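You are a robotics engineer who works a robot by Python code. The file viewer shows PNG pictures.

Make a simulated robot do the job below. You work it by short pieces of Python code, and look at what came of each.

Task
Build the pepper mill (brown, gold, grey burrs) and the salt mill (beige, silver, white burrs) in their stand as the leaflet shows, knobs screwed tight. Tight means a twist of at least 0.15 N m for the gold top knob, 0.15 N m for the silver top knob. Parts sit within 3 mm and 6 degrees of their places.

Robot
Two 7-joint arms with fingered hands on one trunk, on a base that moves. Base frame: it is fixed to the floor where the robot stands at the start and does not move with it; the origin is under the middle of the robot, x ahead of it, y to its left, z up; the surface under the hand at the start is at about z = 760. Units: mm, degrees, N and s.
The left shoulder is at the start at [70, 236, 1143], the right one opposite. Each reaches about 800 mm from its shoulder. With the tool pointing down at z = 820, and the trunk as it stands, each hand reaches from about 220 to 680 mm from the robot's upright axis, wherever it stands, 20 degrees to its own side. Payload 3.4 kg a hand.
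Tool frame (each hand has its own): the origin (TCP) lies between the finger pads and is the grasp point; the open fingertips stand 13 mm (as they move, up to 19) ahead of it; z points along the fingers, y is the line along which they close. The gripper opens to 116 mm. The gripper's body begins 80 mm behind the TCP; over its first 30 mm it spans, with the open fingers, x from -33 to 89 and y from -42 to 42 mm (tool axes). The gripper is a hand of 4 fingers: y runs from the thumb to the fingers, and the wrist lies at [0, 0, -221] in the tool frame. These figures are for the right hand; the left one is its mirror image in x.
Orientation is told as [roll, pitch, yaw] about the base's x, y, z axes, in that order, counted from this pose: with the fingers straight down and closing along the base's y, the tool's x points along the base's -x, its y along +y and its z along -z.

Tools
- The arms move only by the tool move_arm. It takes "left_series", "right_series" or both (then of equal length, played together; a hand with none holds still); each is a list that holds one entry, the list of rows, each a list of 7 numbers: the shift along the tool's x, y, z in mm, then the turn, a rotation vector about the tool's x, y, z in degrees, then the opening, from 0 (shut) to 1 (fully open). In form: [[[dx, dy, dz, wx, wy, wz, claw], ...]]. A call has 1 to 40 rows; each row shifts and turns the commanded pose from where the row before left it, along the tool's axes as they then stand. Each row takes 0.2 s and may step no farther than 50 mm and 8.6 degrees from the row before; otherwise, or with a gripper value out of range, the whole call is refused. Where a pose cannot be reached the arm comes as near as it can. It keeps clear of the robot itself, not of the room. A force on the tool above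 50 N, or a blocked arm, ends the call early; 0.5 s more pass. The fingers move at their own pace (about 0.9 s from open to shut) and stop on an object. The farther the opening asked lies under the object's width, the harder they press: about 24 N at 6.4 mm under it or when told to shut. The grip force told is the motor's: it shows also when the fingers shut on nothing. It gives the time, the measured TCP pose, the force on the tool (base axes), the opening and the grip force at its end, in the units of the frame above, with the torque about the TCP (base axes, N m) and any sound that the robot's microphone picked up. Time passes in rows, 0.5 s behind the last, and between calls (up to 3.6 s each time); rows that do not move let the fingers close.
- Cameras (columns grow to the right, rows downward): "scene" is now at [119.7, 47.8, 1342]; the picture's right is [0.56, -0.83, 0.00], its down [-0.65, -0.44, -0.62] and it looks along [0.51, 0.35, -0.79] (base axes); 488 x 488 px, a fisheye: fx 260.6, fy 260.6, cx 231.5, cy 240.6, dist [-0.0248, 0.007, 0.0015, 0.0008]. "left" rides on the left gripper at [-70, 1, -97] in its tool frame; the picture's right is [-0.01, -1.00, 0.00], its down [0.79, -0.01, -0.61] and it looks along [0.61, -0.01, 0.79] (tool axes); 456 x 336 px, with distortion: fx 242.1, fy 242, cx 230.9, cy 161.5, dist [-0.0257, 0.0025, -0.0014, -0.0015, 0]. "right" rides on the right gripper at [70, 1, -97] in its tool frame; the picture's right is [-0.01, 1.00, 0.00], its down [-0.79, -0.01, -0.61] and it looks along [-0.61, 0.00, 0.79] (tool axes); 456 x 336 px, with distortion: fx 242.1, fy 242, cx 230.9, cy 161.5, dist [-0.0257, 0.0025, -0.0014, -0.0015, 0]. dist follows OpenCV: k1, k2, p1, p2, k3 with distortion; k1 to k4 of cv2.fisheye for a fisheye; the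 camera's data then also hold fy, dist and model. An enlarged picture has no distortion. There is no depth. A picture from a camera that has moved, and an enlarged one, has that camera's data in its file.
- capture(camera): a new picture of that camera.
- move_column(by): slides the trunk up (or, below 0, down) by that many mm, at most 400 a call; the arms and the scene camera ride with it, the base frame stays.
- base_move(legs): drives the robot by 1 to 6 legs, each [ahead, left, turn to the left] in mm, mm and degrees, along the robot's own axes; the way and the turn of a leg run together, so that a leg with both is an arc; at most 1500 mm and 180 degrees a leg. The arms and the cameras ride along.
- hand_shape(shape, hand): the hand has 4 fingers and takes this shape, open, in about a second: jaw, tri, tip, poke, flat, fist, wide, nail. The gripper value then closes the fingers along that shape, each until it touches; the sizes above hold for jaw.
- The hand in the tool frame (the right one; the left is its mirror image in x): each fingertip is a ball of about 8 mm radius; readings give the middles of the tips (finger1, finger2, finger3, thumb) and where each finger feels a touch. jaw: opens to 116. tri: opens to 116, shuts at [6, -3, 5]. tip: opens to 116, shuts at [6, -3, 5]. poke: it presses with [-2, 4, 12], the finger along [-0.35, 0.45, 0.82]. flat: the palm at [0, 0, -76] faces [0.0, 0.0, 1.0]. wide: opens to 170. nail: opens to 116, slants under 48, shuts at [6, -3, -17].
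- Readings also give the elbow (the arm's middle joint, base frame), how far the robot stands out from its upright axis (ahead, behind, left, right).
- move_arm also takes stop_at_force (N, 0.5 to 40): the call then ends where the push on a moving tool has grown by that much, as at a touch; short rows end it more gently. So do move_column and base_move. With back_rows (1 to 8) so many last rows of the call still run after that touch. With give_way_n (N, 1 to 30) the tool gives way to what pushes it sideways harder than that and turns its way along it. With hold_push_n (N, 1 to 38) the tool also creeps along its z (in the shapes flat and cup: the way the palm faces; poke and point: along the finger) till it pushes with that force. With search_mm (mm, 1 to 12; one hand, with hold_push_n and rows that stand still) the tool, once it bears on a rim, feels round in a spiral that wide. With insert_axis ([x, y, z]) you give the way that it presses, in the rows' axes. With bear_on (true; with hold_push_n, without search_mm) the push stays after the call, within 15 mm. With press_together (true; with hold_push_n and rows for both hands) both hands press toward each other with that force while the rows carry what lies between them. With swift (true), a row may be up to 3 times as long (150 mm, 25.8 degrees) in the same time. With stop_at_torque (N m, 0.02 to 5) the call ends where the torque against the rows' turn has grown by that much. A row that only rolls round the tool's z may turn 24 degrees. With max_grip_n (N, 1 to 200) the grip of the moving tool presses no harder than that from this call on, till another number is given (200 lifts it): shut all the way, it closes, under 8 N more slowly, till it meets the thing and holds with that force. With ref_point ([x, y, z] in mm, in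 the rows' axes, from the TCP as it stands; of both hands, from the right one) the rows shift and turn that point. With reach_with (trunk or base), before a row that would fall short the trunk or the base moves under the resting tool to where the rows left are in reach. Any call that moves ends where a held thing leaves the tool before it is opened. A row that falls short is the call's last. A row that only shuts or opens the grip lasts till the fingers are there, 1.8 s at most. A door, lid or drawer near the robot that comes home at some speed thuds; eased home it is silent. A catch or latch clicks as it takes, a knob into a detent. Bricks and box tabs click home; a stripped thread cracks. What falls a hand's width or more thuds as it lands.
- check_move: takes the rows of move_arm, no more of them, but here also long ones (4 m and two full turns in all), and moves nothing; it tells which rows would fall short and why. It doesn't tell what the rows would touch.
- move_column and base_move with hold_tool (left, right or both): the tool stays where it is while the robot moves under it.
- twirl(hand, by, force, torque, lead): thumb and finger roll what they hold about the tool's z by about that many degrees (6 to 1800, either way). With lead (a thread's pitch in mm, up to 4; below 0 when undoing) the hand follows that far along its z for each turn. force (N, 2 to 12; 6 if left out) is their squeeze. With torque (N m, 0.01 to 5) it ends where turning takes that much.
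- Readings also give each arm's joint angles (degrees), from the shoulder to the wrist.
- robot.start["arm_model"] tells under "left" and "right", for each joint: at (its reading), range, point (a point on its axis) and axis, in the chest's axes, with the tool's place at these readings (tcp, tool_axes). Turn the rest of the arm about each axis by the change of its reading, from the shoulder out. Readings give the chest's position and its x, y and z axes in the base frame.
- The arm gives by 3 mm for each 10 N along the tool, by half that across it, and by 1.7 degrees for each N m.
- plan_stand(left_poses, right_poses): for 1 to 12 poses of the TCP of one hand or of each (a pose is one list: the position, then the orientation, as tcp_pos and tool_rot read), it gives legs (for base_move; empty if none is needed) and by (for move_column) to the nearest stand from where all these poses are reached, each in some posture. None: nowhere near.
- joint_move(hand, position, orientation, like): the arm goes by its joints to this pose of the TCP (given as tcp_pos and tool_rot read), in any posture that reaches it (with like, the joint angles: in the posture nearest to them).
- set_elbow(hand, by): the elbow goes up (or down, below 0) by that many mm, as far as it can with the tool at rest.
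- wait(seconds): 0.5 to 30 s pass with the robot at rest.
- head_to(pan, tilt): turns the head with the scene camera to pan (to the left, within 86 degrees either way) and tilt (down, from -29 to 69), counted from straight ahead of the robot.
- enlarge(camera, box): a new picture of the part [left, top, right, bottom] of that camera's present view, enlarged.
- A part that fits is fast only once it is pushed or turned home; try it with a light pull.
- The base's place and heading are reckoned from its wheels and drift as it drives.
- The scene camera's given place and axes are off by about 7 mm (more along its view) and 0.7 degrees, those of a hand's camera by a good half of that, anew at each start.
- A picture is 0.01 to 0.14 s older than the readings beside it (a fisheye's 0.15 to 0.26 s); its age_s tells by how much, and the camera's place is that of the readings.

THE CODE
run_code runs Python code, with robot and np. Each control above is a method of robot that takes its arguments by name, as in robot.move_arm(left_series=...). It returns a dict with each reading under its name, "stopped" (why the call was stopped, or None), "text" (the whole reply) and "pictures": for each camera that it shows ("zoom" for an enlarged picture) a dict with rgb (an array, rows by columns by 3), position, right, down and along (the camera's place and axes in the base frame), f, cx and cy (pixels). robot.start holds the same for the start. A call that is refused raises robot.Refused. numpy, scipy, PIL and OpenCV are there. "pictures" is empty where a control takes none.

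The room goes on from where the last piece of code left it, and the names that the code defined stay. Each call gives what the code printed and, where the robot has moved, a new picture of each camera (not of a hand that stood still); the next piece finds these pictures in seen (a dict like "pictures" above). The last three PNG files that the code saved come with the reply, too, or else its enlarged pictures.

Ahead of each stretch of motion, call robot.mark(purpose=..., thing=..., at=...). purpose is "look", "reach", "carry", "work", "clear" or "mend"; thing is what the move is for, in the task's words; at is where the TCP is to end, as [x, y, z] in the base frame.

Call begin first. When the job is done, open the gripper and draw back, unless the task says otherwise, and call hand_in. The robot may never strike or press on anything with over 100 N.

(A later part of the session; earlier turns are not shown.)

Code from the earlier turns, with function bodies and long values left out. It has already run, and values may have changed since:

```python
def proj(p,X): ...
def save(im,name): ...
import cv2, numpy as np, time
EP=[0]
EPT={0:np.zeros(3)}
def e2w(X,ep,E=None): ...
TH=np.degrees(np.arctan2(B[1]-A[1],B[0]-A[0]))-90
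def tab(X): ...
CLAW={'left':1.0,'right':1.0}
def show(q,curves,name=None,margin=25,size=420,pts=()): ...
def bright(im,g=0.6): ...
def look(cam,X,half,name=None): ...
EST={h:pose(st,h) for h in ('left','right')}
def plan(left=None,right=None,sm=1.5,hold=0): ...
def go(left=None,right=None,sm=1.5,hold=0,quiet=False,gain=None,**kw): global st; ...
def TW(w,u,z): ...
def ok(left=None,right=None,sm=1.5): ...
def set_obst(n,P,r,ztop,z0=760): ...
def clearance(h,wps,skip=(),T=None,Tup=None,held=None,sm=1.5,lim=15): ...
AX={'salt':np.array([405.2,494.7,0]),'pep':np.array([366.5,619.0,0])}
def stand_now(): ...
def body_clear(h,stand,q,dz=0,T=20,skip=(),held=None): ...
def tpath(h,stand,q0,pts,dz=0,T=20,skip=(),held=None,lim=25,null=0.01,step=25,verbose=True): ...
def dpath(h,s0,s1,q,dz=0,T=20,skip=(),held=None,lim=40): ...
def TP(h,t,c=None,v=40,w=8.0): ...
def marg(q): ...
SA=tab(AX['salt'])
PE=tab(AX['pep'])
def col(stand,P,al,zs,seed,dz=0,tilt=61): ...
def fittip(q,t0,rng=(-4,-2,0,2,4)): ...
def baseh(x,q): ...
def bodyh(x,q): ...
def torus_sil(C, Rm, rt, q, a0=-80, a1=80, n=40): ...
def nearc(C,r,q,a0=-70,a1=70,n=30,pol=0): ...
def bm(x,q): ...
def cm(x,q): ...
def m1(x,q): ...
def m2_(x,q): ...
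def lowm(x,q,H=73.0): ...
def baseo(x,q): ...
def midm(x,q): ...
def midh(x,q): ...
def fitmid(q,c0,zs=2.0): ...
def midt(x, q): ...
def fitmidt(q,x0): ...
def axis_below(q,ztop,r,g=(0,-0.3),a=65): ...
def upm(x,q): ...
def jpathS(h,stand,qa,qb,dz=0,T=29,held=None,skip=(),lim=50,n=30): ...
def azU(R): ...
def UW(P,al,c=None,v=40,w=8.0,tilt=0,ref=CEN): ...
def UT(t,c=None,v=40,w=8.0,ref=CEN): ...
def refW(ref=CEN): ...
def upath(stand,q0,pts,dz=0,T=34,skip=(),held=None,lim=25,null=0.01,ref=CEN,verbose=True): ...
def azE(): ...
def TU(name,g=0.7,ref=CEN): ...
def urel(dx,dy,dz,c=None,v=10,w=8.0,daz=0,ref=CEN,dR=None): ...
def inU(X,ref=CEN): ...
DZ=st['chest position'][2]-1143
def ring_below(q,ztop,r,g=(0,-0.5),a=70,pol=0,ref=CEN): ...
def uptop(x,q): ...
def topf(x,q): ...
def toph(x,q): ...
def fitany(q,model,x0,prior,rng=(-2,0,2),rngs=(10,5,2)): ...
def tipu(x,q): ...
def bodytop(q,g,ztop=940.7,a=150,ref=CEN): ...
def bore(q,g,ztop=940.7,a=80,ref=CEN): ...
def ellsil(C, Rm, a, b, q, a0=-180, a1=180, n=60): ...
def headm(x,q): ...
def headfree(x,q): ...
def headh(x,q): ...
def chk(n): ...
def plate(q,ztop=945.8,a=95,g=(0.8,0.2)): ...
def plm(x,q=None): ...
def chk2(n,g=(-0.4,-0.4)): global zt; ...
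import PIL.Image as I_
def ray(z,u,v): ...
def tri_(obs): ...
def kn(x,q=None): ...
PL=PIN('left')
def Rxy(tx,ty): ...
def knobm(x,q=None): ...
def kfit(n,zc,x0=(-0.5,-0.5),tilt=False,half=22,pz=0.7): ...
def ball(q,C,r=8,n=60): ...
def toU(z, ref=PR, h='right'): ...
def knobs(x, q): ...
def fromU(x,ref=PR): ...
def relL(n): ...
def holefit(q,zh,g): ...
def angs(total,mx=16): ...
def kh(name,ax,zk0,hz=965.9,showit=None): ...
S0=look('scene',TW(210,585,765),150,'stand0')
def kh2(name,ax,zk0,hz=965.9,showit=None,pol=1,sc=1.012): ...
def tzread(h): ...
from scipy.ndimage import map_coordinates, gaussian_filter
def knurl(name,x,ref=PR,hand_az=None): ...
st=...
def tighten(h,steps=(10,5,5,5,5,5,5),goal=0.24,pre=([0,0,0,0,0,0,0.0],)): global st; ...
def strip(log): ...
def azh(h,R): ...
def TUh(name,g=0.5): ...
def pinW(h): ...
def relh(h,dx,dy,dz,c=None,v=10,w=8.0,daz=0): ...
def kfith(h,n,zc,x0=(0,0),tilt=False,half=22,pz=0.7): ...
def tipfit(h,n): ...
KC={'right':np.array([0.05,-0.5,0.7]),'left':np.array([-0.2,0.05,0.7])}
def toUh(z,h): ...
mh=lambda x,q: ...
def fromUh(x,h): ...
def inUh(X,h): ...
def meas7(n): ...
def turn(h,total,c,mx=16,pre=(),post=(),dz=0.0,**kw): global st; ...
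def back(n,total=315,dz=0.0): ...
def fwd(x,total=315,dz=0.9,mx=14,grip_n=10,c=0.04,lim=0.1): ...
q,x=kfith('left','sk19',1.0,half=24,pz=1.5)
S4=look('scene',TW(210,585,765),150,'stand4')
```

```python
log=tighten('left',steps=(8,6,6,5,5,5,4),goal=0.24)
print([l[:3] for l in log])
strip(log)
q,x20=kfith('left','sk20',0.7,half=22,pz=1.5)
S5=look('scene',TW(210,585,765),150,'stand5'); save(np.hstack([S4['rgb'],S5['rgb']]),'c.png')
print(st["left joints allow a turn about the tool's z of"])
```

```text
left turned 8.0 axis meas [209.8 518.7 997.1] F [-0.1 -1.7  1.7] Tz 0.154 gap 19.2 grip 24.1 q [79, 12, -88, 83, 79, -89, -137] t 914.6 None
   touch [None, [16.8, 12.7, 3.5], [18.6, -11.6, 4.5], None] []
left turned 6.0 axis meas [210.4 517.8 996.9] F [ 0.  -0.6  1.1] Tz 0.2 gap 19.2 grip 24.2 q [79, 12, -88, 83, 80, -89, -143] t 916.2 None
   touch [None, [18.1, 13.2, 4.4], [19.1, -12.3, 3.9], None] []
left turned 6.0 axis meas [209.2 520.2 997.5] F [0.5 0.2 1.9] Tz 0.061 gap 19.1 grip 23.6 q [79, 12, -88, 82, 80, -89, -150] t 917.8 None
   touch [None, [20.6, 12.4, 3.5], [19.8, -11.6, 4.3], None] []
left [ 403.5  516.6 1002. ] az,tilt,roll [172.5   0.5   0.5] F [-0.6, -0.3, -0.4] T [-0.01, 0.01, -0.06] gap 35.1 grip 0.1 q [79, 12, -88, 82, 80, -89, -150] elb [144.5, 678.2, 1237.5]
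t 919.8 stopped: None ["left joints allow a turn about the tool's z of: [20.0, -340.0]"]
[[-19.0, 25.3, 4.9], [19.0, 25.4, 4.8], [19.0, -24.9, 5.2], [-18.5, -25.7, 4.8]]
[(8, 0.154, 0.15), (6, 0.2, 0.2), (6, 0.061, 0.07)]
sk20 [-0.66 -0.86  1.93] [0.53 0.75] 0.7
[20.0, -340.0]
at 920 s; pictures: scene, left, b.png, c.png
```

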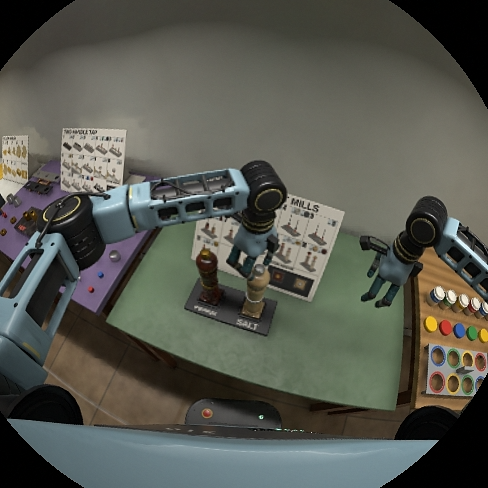

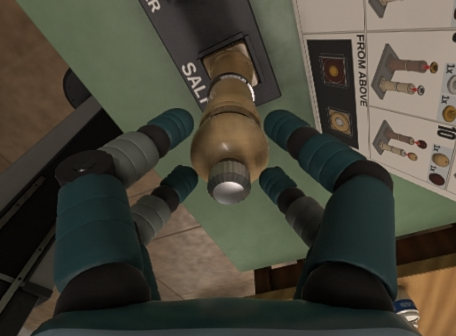

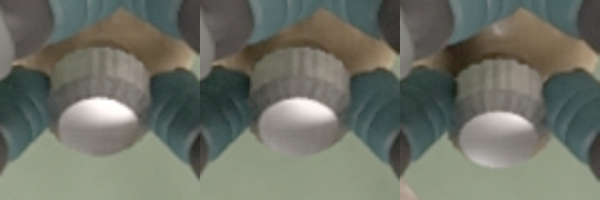

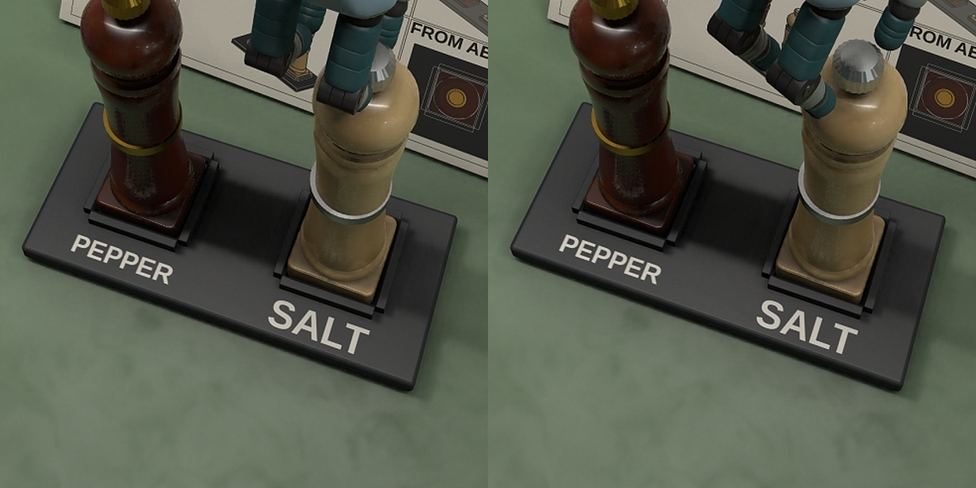

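```python
robot.mark(purpose="reach",thing="silver top knob",at=[round(float(v)) for v in TW(SA[0]+2,SA[1]+19,1003)])
d_=x20-KC['left']
go(left=[relh('left',0.8*d_[0],0.8*d_[1],0.8*d_[2],v=2,w=7,c=0.26,daz=24)],hold=2)
q,x21=kfith('left','sk21',0.7,half=22,pz=1.0)
save(show(q,knobs(x21,q),size=600,margin=130),'a.png')
print(st["left joints allow a turn about the tool's z of"])
```

```text
left meas-cmd [-0.5  -0.58  0.27] [-0.03  0.2  -0.27]
left [ 397.2  514.  1003.1] az,tilt,roll [-152.39    0.51    0.5 ] F [0.0, -0.3, 0.5] T [-0.01, 0.02, 0.01] gap 30.9 grip 0.0 q [79, 13, -88, 85, 80, -89, -125] elb [144.8, 684.3, 1237.8]
t 921.6 stopped: None ["left joints allow a turn about the tool's z of: [40.0, -310.0]"]
sk21 [0.38 0.4  0.34] [0.39 0.77] 0.7
[40.0, -310.0]
at 922 s; pictures: scene, left, a.png
```

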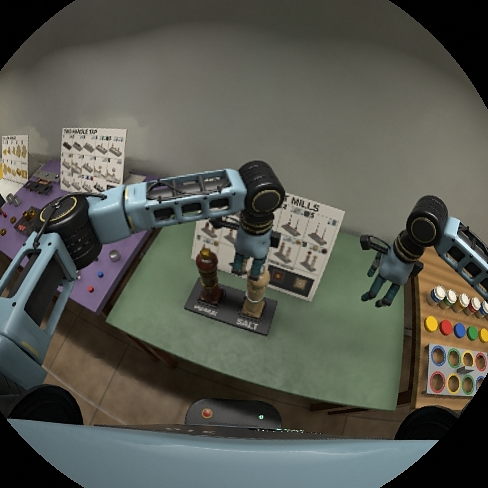

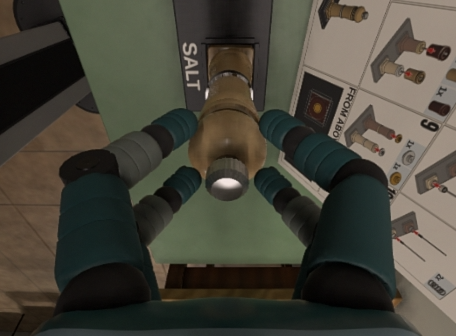

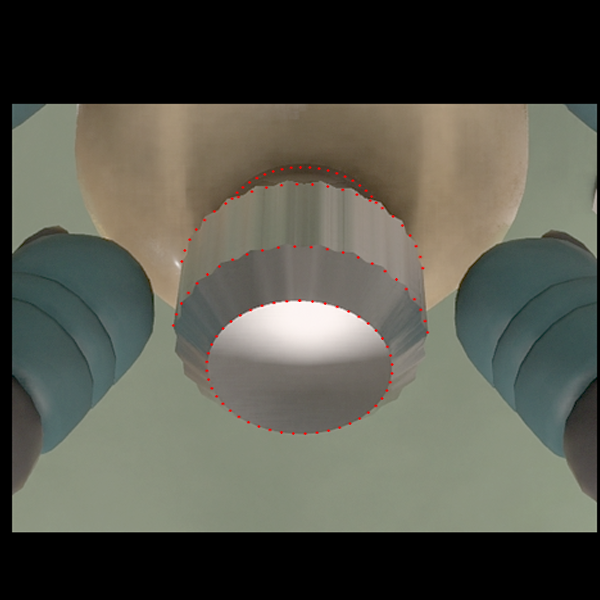

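```python
robot.mark(purpose="work",thing="silver top knob",at=[round(float(v)) for v in st['left_tcp_pos']])
log=tighten('left',steps=(10,5,5,5,5,5),goal=0.24)
print([l[:3] for l in log])
strip(log)
q,x22=kfith('left','sk22',0.7,half=22,pz=1.5)
S6=look('scene',TW(210,585,765),150,'stand6'); save(np.hstack([S5['rgb'],S6['rgb']]),'c.png')
```

```text
left turned 10.0 axis meas [209.5 518.2 998.1] F [ 0.7  0.6 -1.5] Tz 0.176 gap 4.5 grip 24.2 q [79, 13, -88, 84, 80, -89, -134] t 924.6 None
   touch [None, [18.7, 12.2, 4.3], [18.9, -11.2, 4.0], None] []
left turned 5.0 axis meas [211.  518.6 998.2] F [ 0.6 -0.2 -0.7] Tz 0.169 gap 4.5 grip 23.9 q [79, 12, -88, 84, 80, -88, -140] t 925.6 None
   touch [None, [17.6, 13.1, 4.0], [18.9, -12.1, 4.1], None] []
left turned 5.0 axis meas [210.4 518.1 997.2] F [-0.7 -0.1 -3.9] Tz 0.253 gap 4.5 grip 24.5 q [80, 12, -88, 83, 80, -89, -145] t 926.4 None
   touch [None, [17.8, 13.0, 4.0], [19.0, -11.8, 4.3], None] []
held 0.194 [0.04, -0.01, 0.2] [0.06, -0.17, -3.54]
left [ 404.7  515.7 1004.7] az,tilt,roll [-169.56    0.41    0.4 ] F [-0.5, 0.2, -0.1] T [0.03, -0.01, -0.01] gap 35.0 grip 0.1 q [80, 12, -88, 83, 80, -89, -146] elb [146.6, 680.2, 1238.5]
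t 928.1 stopped: None ["left joints allow a turn about the tool's z of: [20.0, -330.0]"]
[[-18.4, 25.1, 4.4], [18.8, 26.0, 4.1], [19.5, -26.6, 5.3], [-18.9, -25.3, 5.7]]
[(10, 0.176, 0.19), (5, 0.169, 0.18), (5, 0.253, 0.24)]
sk22 [-0.44  0.29 -0.93] [0.4  0.78] 0.7
at 928 s; pictures: scene, left, b.png, c.png
```

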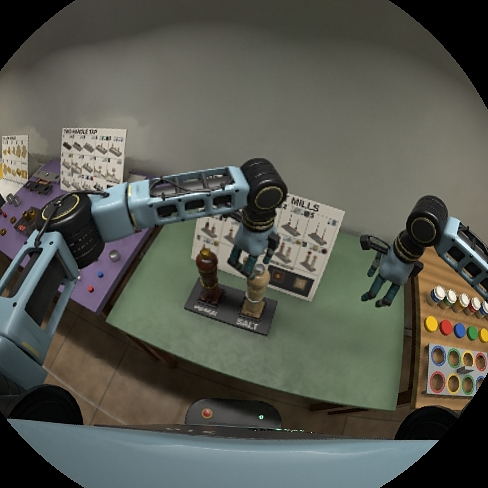

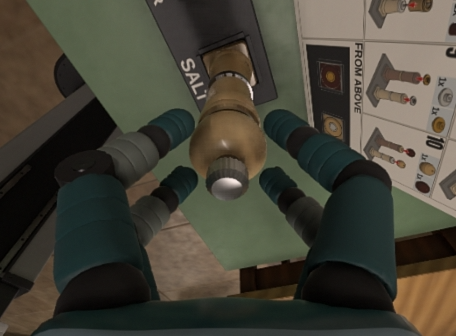

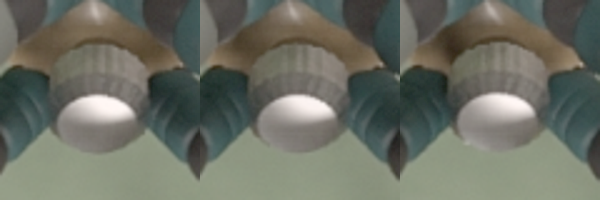

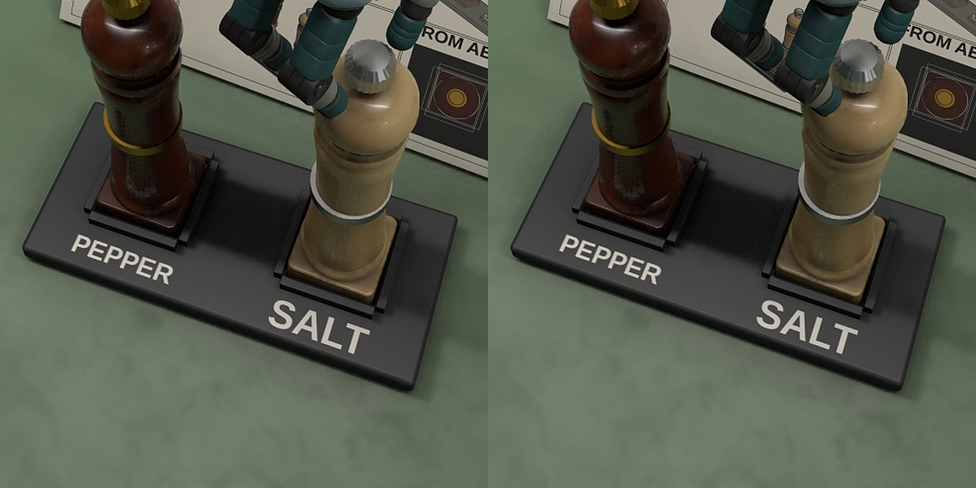

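```python
set_obst('saltknob',AX['salt'],13,1007,984)
pL=tab(pinW('left')); aL=azh('left',EST['left'][1])-TH+EPT[EP[0]][2]; aL=aL-360 if aL>24 else aL; print(pL,aL)
pts=[(pL[0],pL[1],pL[2],aL,0),(pL[0],pL[1],1024,aL,0),(pL[0]-8,pL[1]+4,1048,aL+3,0),(150,640,1068,aL+30,0),(135,830,1050,aL+70,0)]
tpath('left',stand_now(),np.array(st['left_joint angles']),pts,dz=DZ,T=34,lim=50)
WL=[TP('left',pts[1],v=10,c=0.45),TP('left',pts[2],v=16),TP('left',pts[3],v=36),TP('left',pts[4],v=32,c=0.6)]
m=clearance('left',WL,lim=40); r=ok(left=WL)
S=plan(WL,None,1.5,0)
for l in S['left'][:7]: print(np.round(tab(e2w(l[0]+l[1]@PL,EP[0])),1),round(l[2],2))
```

```text
[210.12 517.73 997.86] -291.1092776485785
   [210, 518, 998, -291, 0] [87, 11, -98, 81, 88, -81, -145] err 625 elb [26, 768, 1272]
   [210, 518, 1024, -291, 0] [89, 11, -96, 82, 90, -84, -145] err 0 elb [25, 770, 1284]
   [202, 522, 1048, -288, 0] [91, 14, -94, 86, 92, -86, -141] err 0 elb [22, 780, 1296]
   [150, 640, 1068, -261, 0] [94, 41, -95, 110, 93, -87, -118] err 0 elb [-56, 885, 1307]
   [135, 830, 1050, -221, 0] [93, 67, -96, 107, 90, -86, -107] err 0 elb [-167, 942, 1296]
   clear {'saltshaft': (10, -0.6), 'saltup': (49, 0.0), 'salttop': (45, 0.0), 'salthub': (41, -0.5), 'salthead': (13, 0.0), 'saltcap': (9, -0.5), 'pephead': (49, -0.2), 'pepknob': (46, 2.7), 'saltknob': (-1, -0.6)}
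left clearance {'saltknob': (4.3, 0.0), 'saltcap': (6.7, 0.0), 'salthead': (11.7, 0.0), 'saltshaft': (14.8, 0.0), 'salthub': (38.3, 0.0)} of 16
16 rows: every row is in reach
[210.1 517.7 997.9] 0.3
[ 210.1  517.7 1000.9] 0.32
[ 210.1  517.7 1009.4] 0.37
[ 210.   517.8 1019.1] 0.42
[ 207.7  518.9 1030.9] 0.45
[ 202.3  524.  1044. ] 0.45
[ 191.7  545.  1052. ] 0.45
at 928 s; pictures: scene
```

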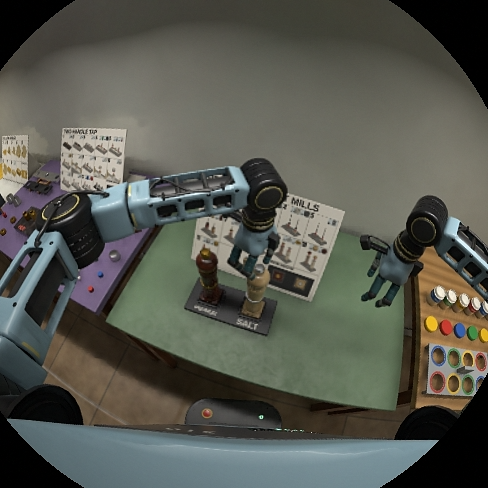

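```python
robot.mark(purpose="clear",thing="silver top knob",at=[round(float(v)) for v in TW(121,842,1055)])
go(left=WL,hold=1)
F1=look('scene',TW(210,585,880),165,'final1'); save(bright(F1['rgb'],0.8),'a.png')
pb=look('scene',TW(PE[0],PE[1],785),62,'finalpb'); sb=look('scene',TW(SA[0],SA[1],785),62,'finalsb')
save(bright(np.hstack([pb['rgb'],sb['rgb']]),0.6),'b.png')
pt=look('scene',TW(PE[0],PE[1],935),75,'finalpt'); s_=look('scene',TW(SA[0],SA[1],935),75,'finalst')
save(bright(np.hstack([pt['rgb'],s_['rgb']]),0.7),'c.png')
```

```text
left meas-cmd [1.47 0.21 1.1 ] [-0.26 -0.1  -0.45]
left [ 220.1  778.7 1056.1] az,tilt,roll [-68.8    0.28   0.2 ] F [0.4, 0.2, -0.5] T [0.03, 0.04, 0.01] gap 68.3 grip 0.0 q [78, 68, -78, 107, 86, -92, -107] elb [-90.5, 786.8, 1268.6]
t 932.5 stopped: None ["left joints allow a turn about the tool's z of: [60.0, -280.0]"]
at 932 s; pictures: scene, left, a.png, b.png, c.png
```

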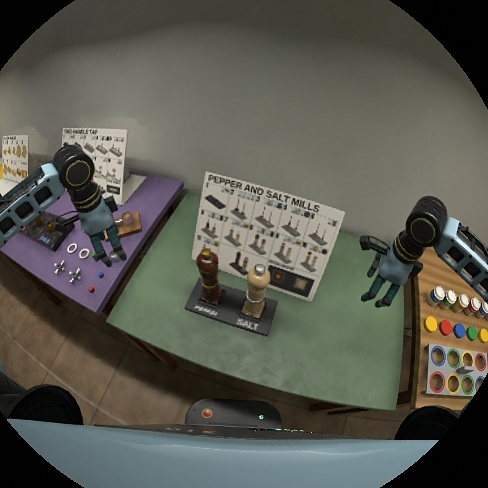

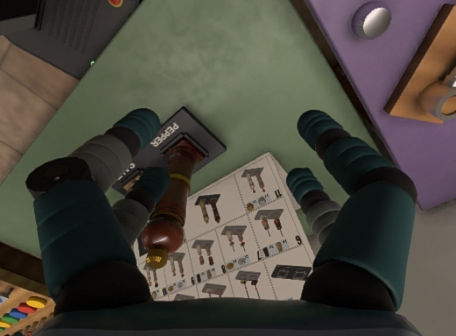

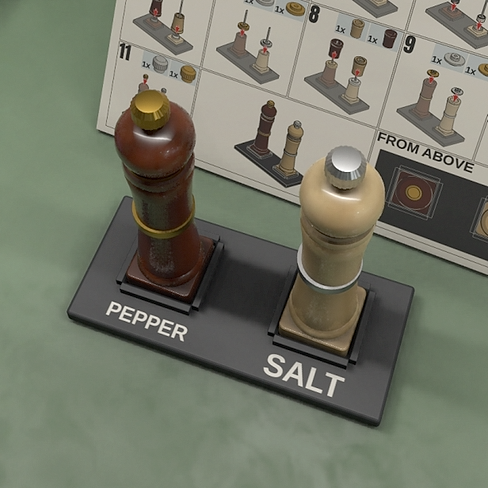

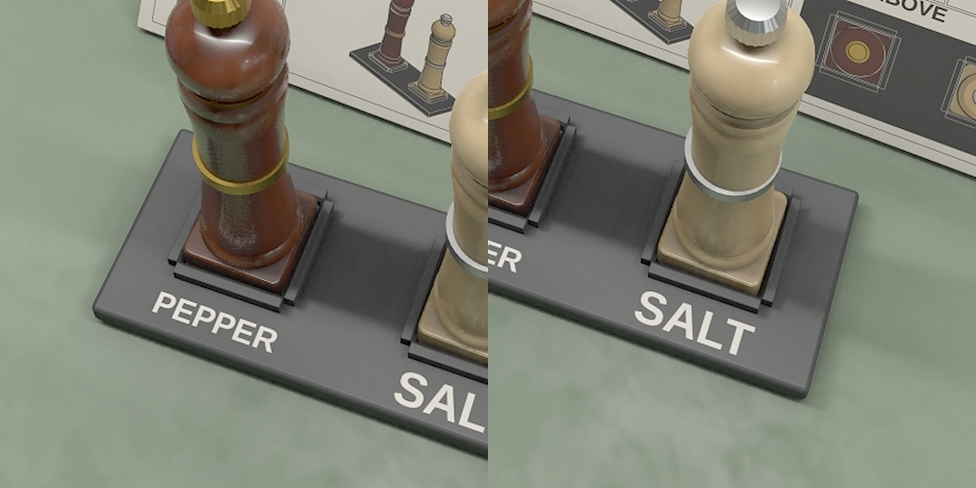

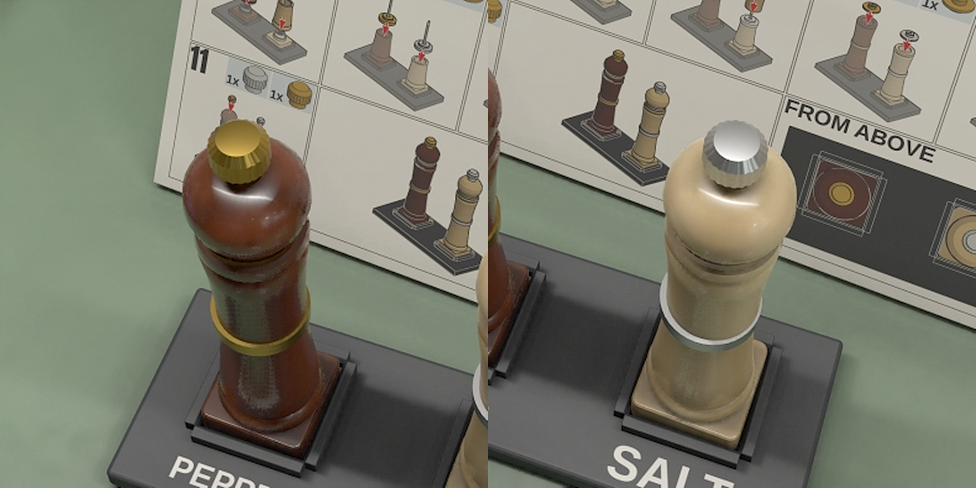

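```python
def rect(z,c,zz,half=45,pp=10):
    g=np.asarray(z['rgb']).astype(float); n=int(2*half*pp)
    uu=c[1]+half-np.arange(n)/pp; ww=c[0]+half-np.arange(n)/pp
    Wg,Ug=np.meshgrid(ww,uu,indexing='ij')
    o=TW(0,0,zz);ew=TW(1,0,zz)-o;eu=TW(0,1,zz)-o
    P=o+Wg.reshape(-1,1)*ew+Ug.reshape(-1,1)*eu
    uv=proj(z,P)
    return np.stack([map_coordinates(g[...,k],[uv[:,1],uv[:,0]],order=3) for k in range(3)],-1).reshape(n,n,3).clip(0,255).astype(np.uint8)
pb=look('scene',TW(PE[0]-5,PE[1],780),48,'finalpb'); sb=look('scene',TW(SA[0]-5,SA[1],780),48,'finalsb')
rp=rect(pb,PE,782); rs=rect(sb,SA,782)
save(bright(rp,0.5),'a.png'); save(bright(rs,0.6),'b.png')
look('scene',TW(PE[0],PE[1],985),30,'gkF'); kh2('gkF',AX['pep'],999,pol=0)
look('scene',TW(SA[0],SA[1],985),30,'skF'); kh2('skF',AX['salt'],1000,showit='c.png',pol=0)
```

```text
gkF head [367.28 618.85] [0.4  0.83] knob side,z [ -0.69 998.98] [0.33 0.74] foot above head top 0.66
skF head [403.92 493.8 ] [0.49 0.67] knob side,z [  -0.77 1000.48] [0.42 0.72] foot above head top 2.17
at 932 s; pictures: a.png, b.png, c.png
```

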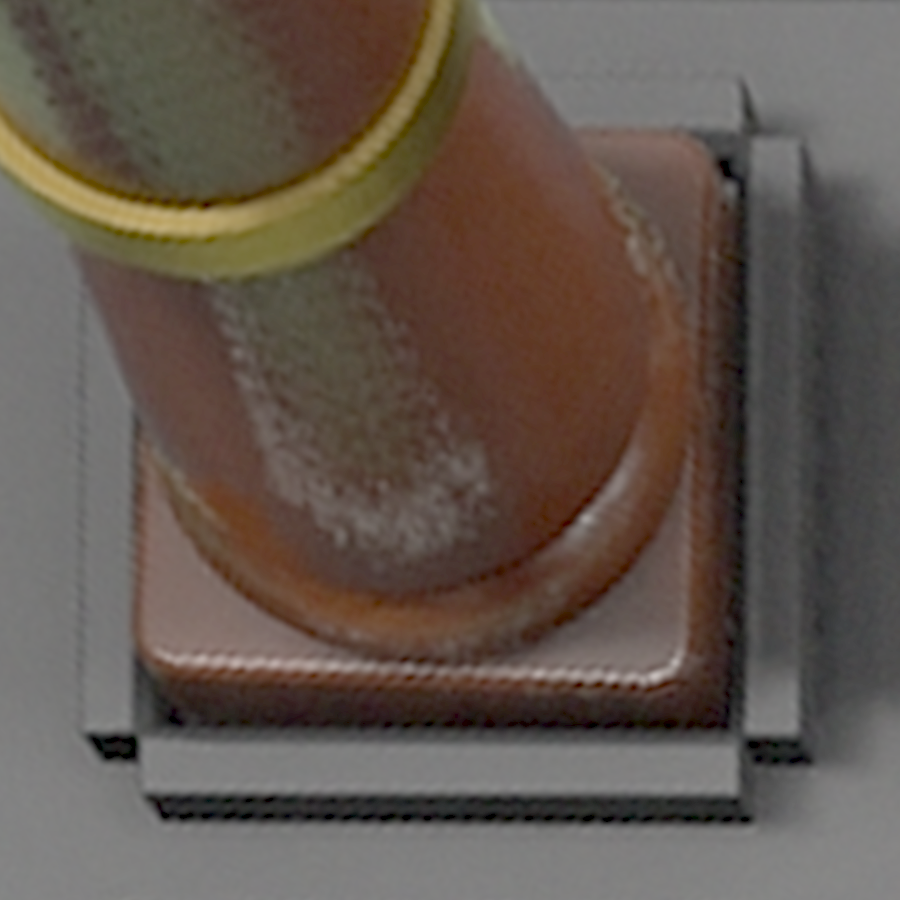

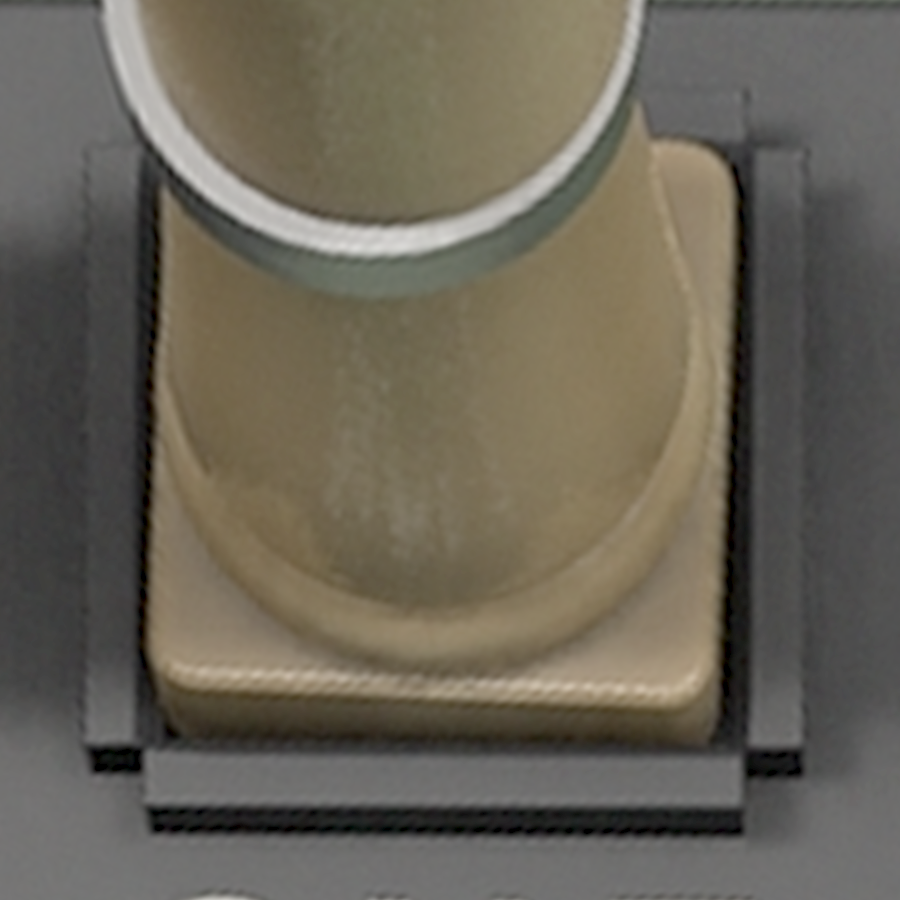

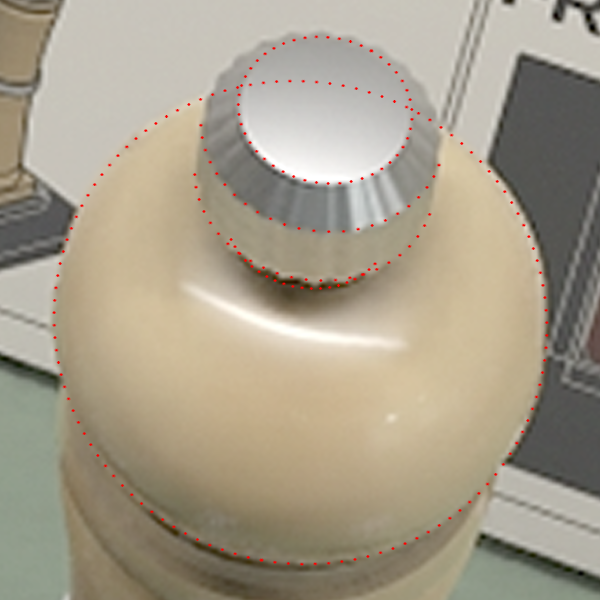

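```python
S7=look('scene',TW(210,585,765),150,'stand7')
save(bright(np.hstack([S0['rgb'],S7['rgb']]),0.7),'a.png')
T1=look('scene',TW(230,450,760),520,'tableF'); save(bright(T1['rgb'],0.8),'b.png')
T2=look('scene',TW(230,-150,860),260,'nbF'); save(bright(T2['rgb'],0.8),'c.png')
print(st['left_finger_gap'],st['right_finger_gap'],tab(pinW('left')),tab(pinW('right')))
```

```text
68.3 51.8 [ 135.68  829.81 1050.58] [ 223.91  230.29 1019.88]
at 932 s; pictures: a.png, b.png, c.png
```

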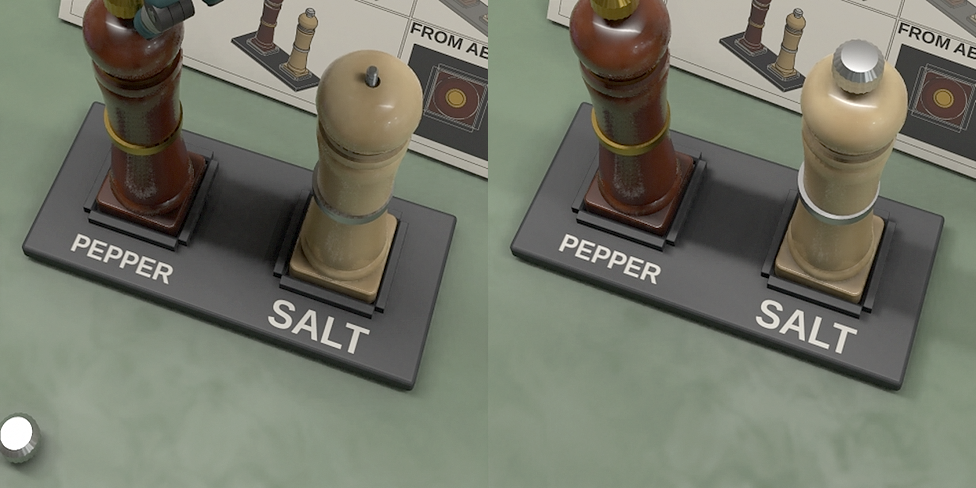

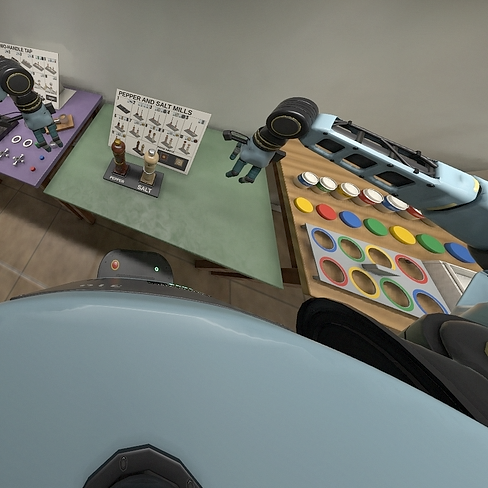

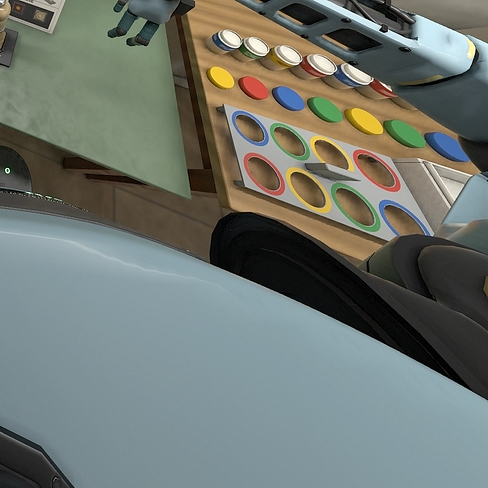

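Request:
hand_in()

```text
Handed in.
```

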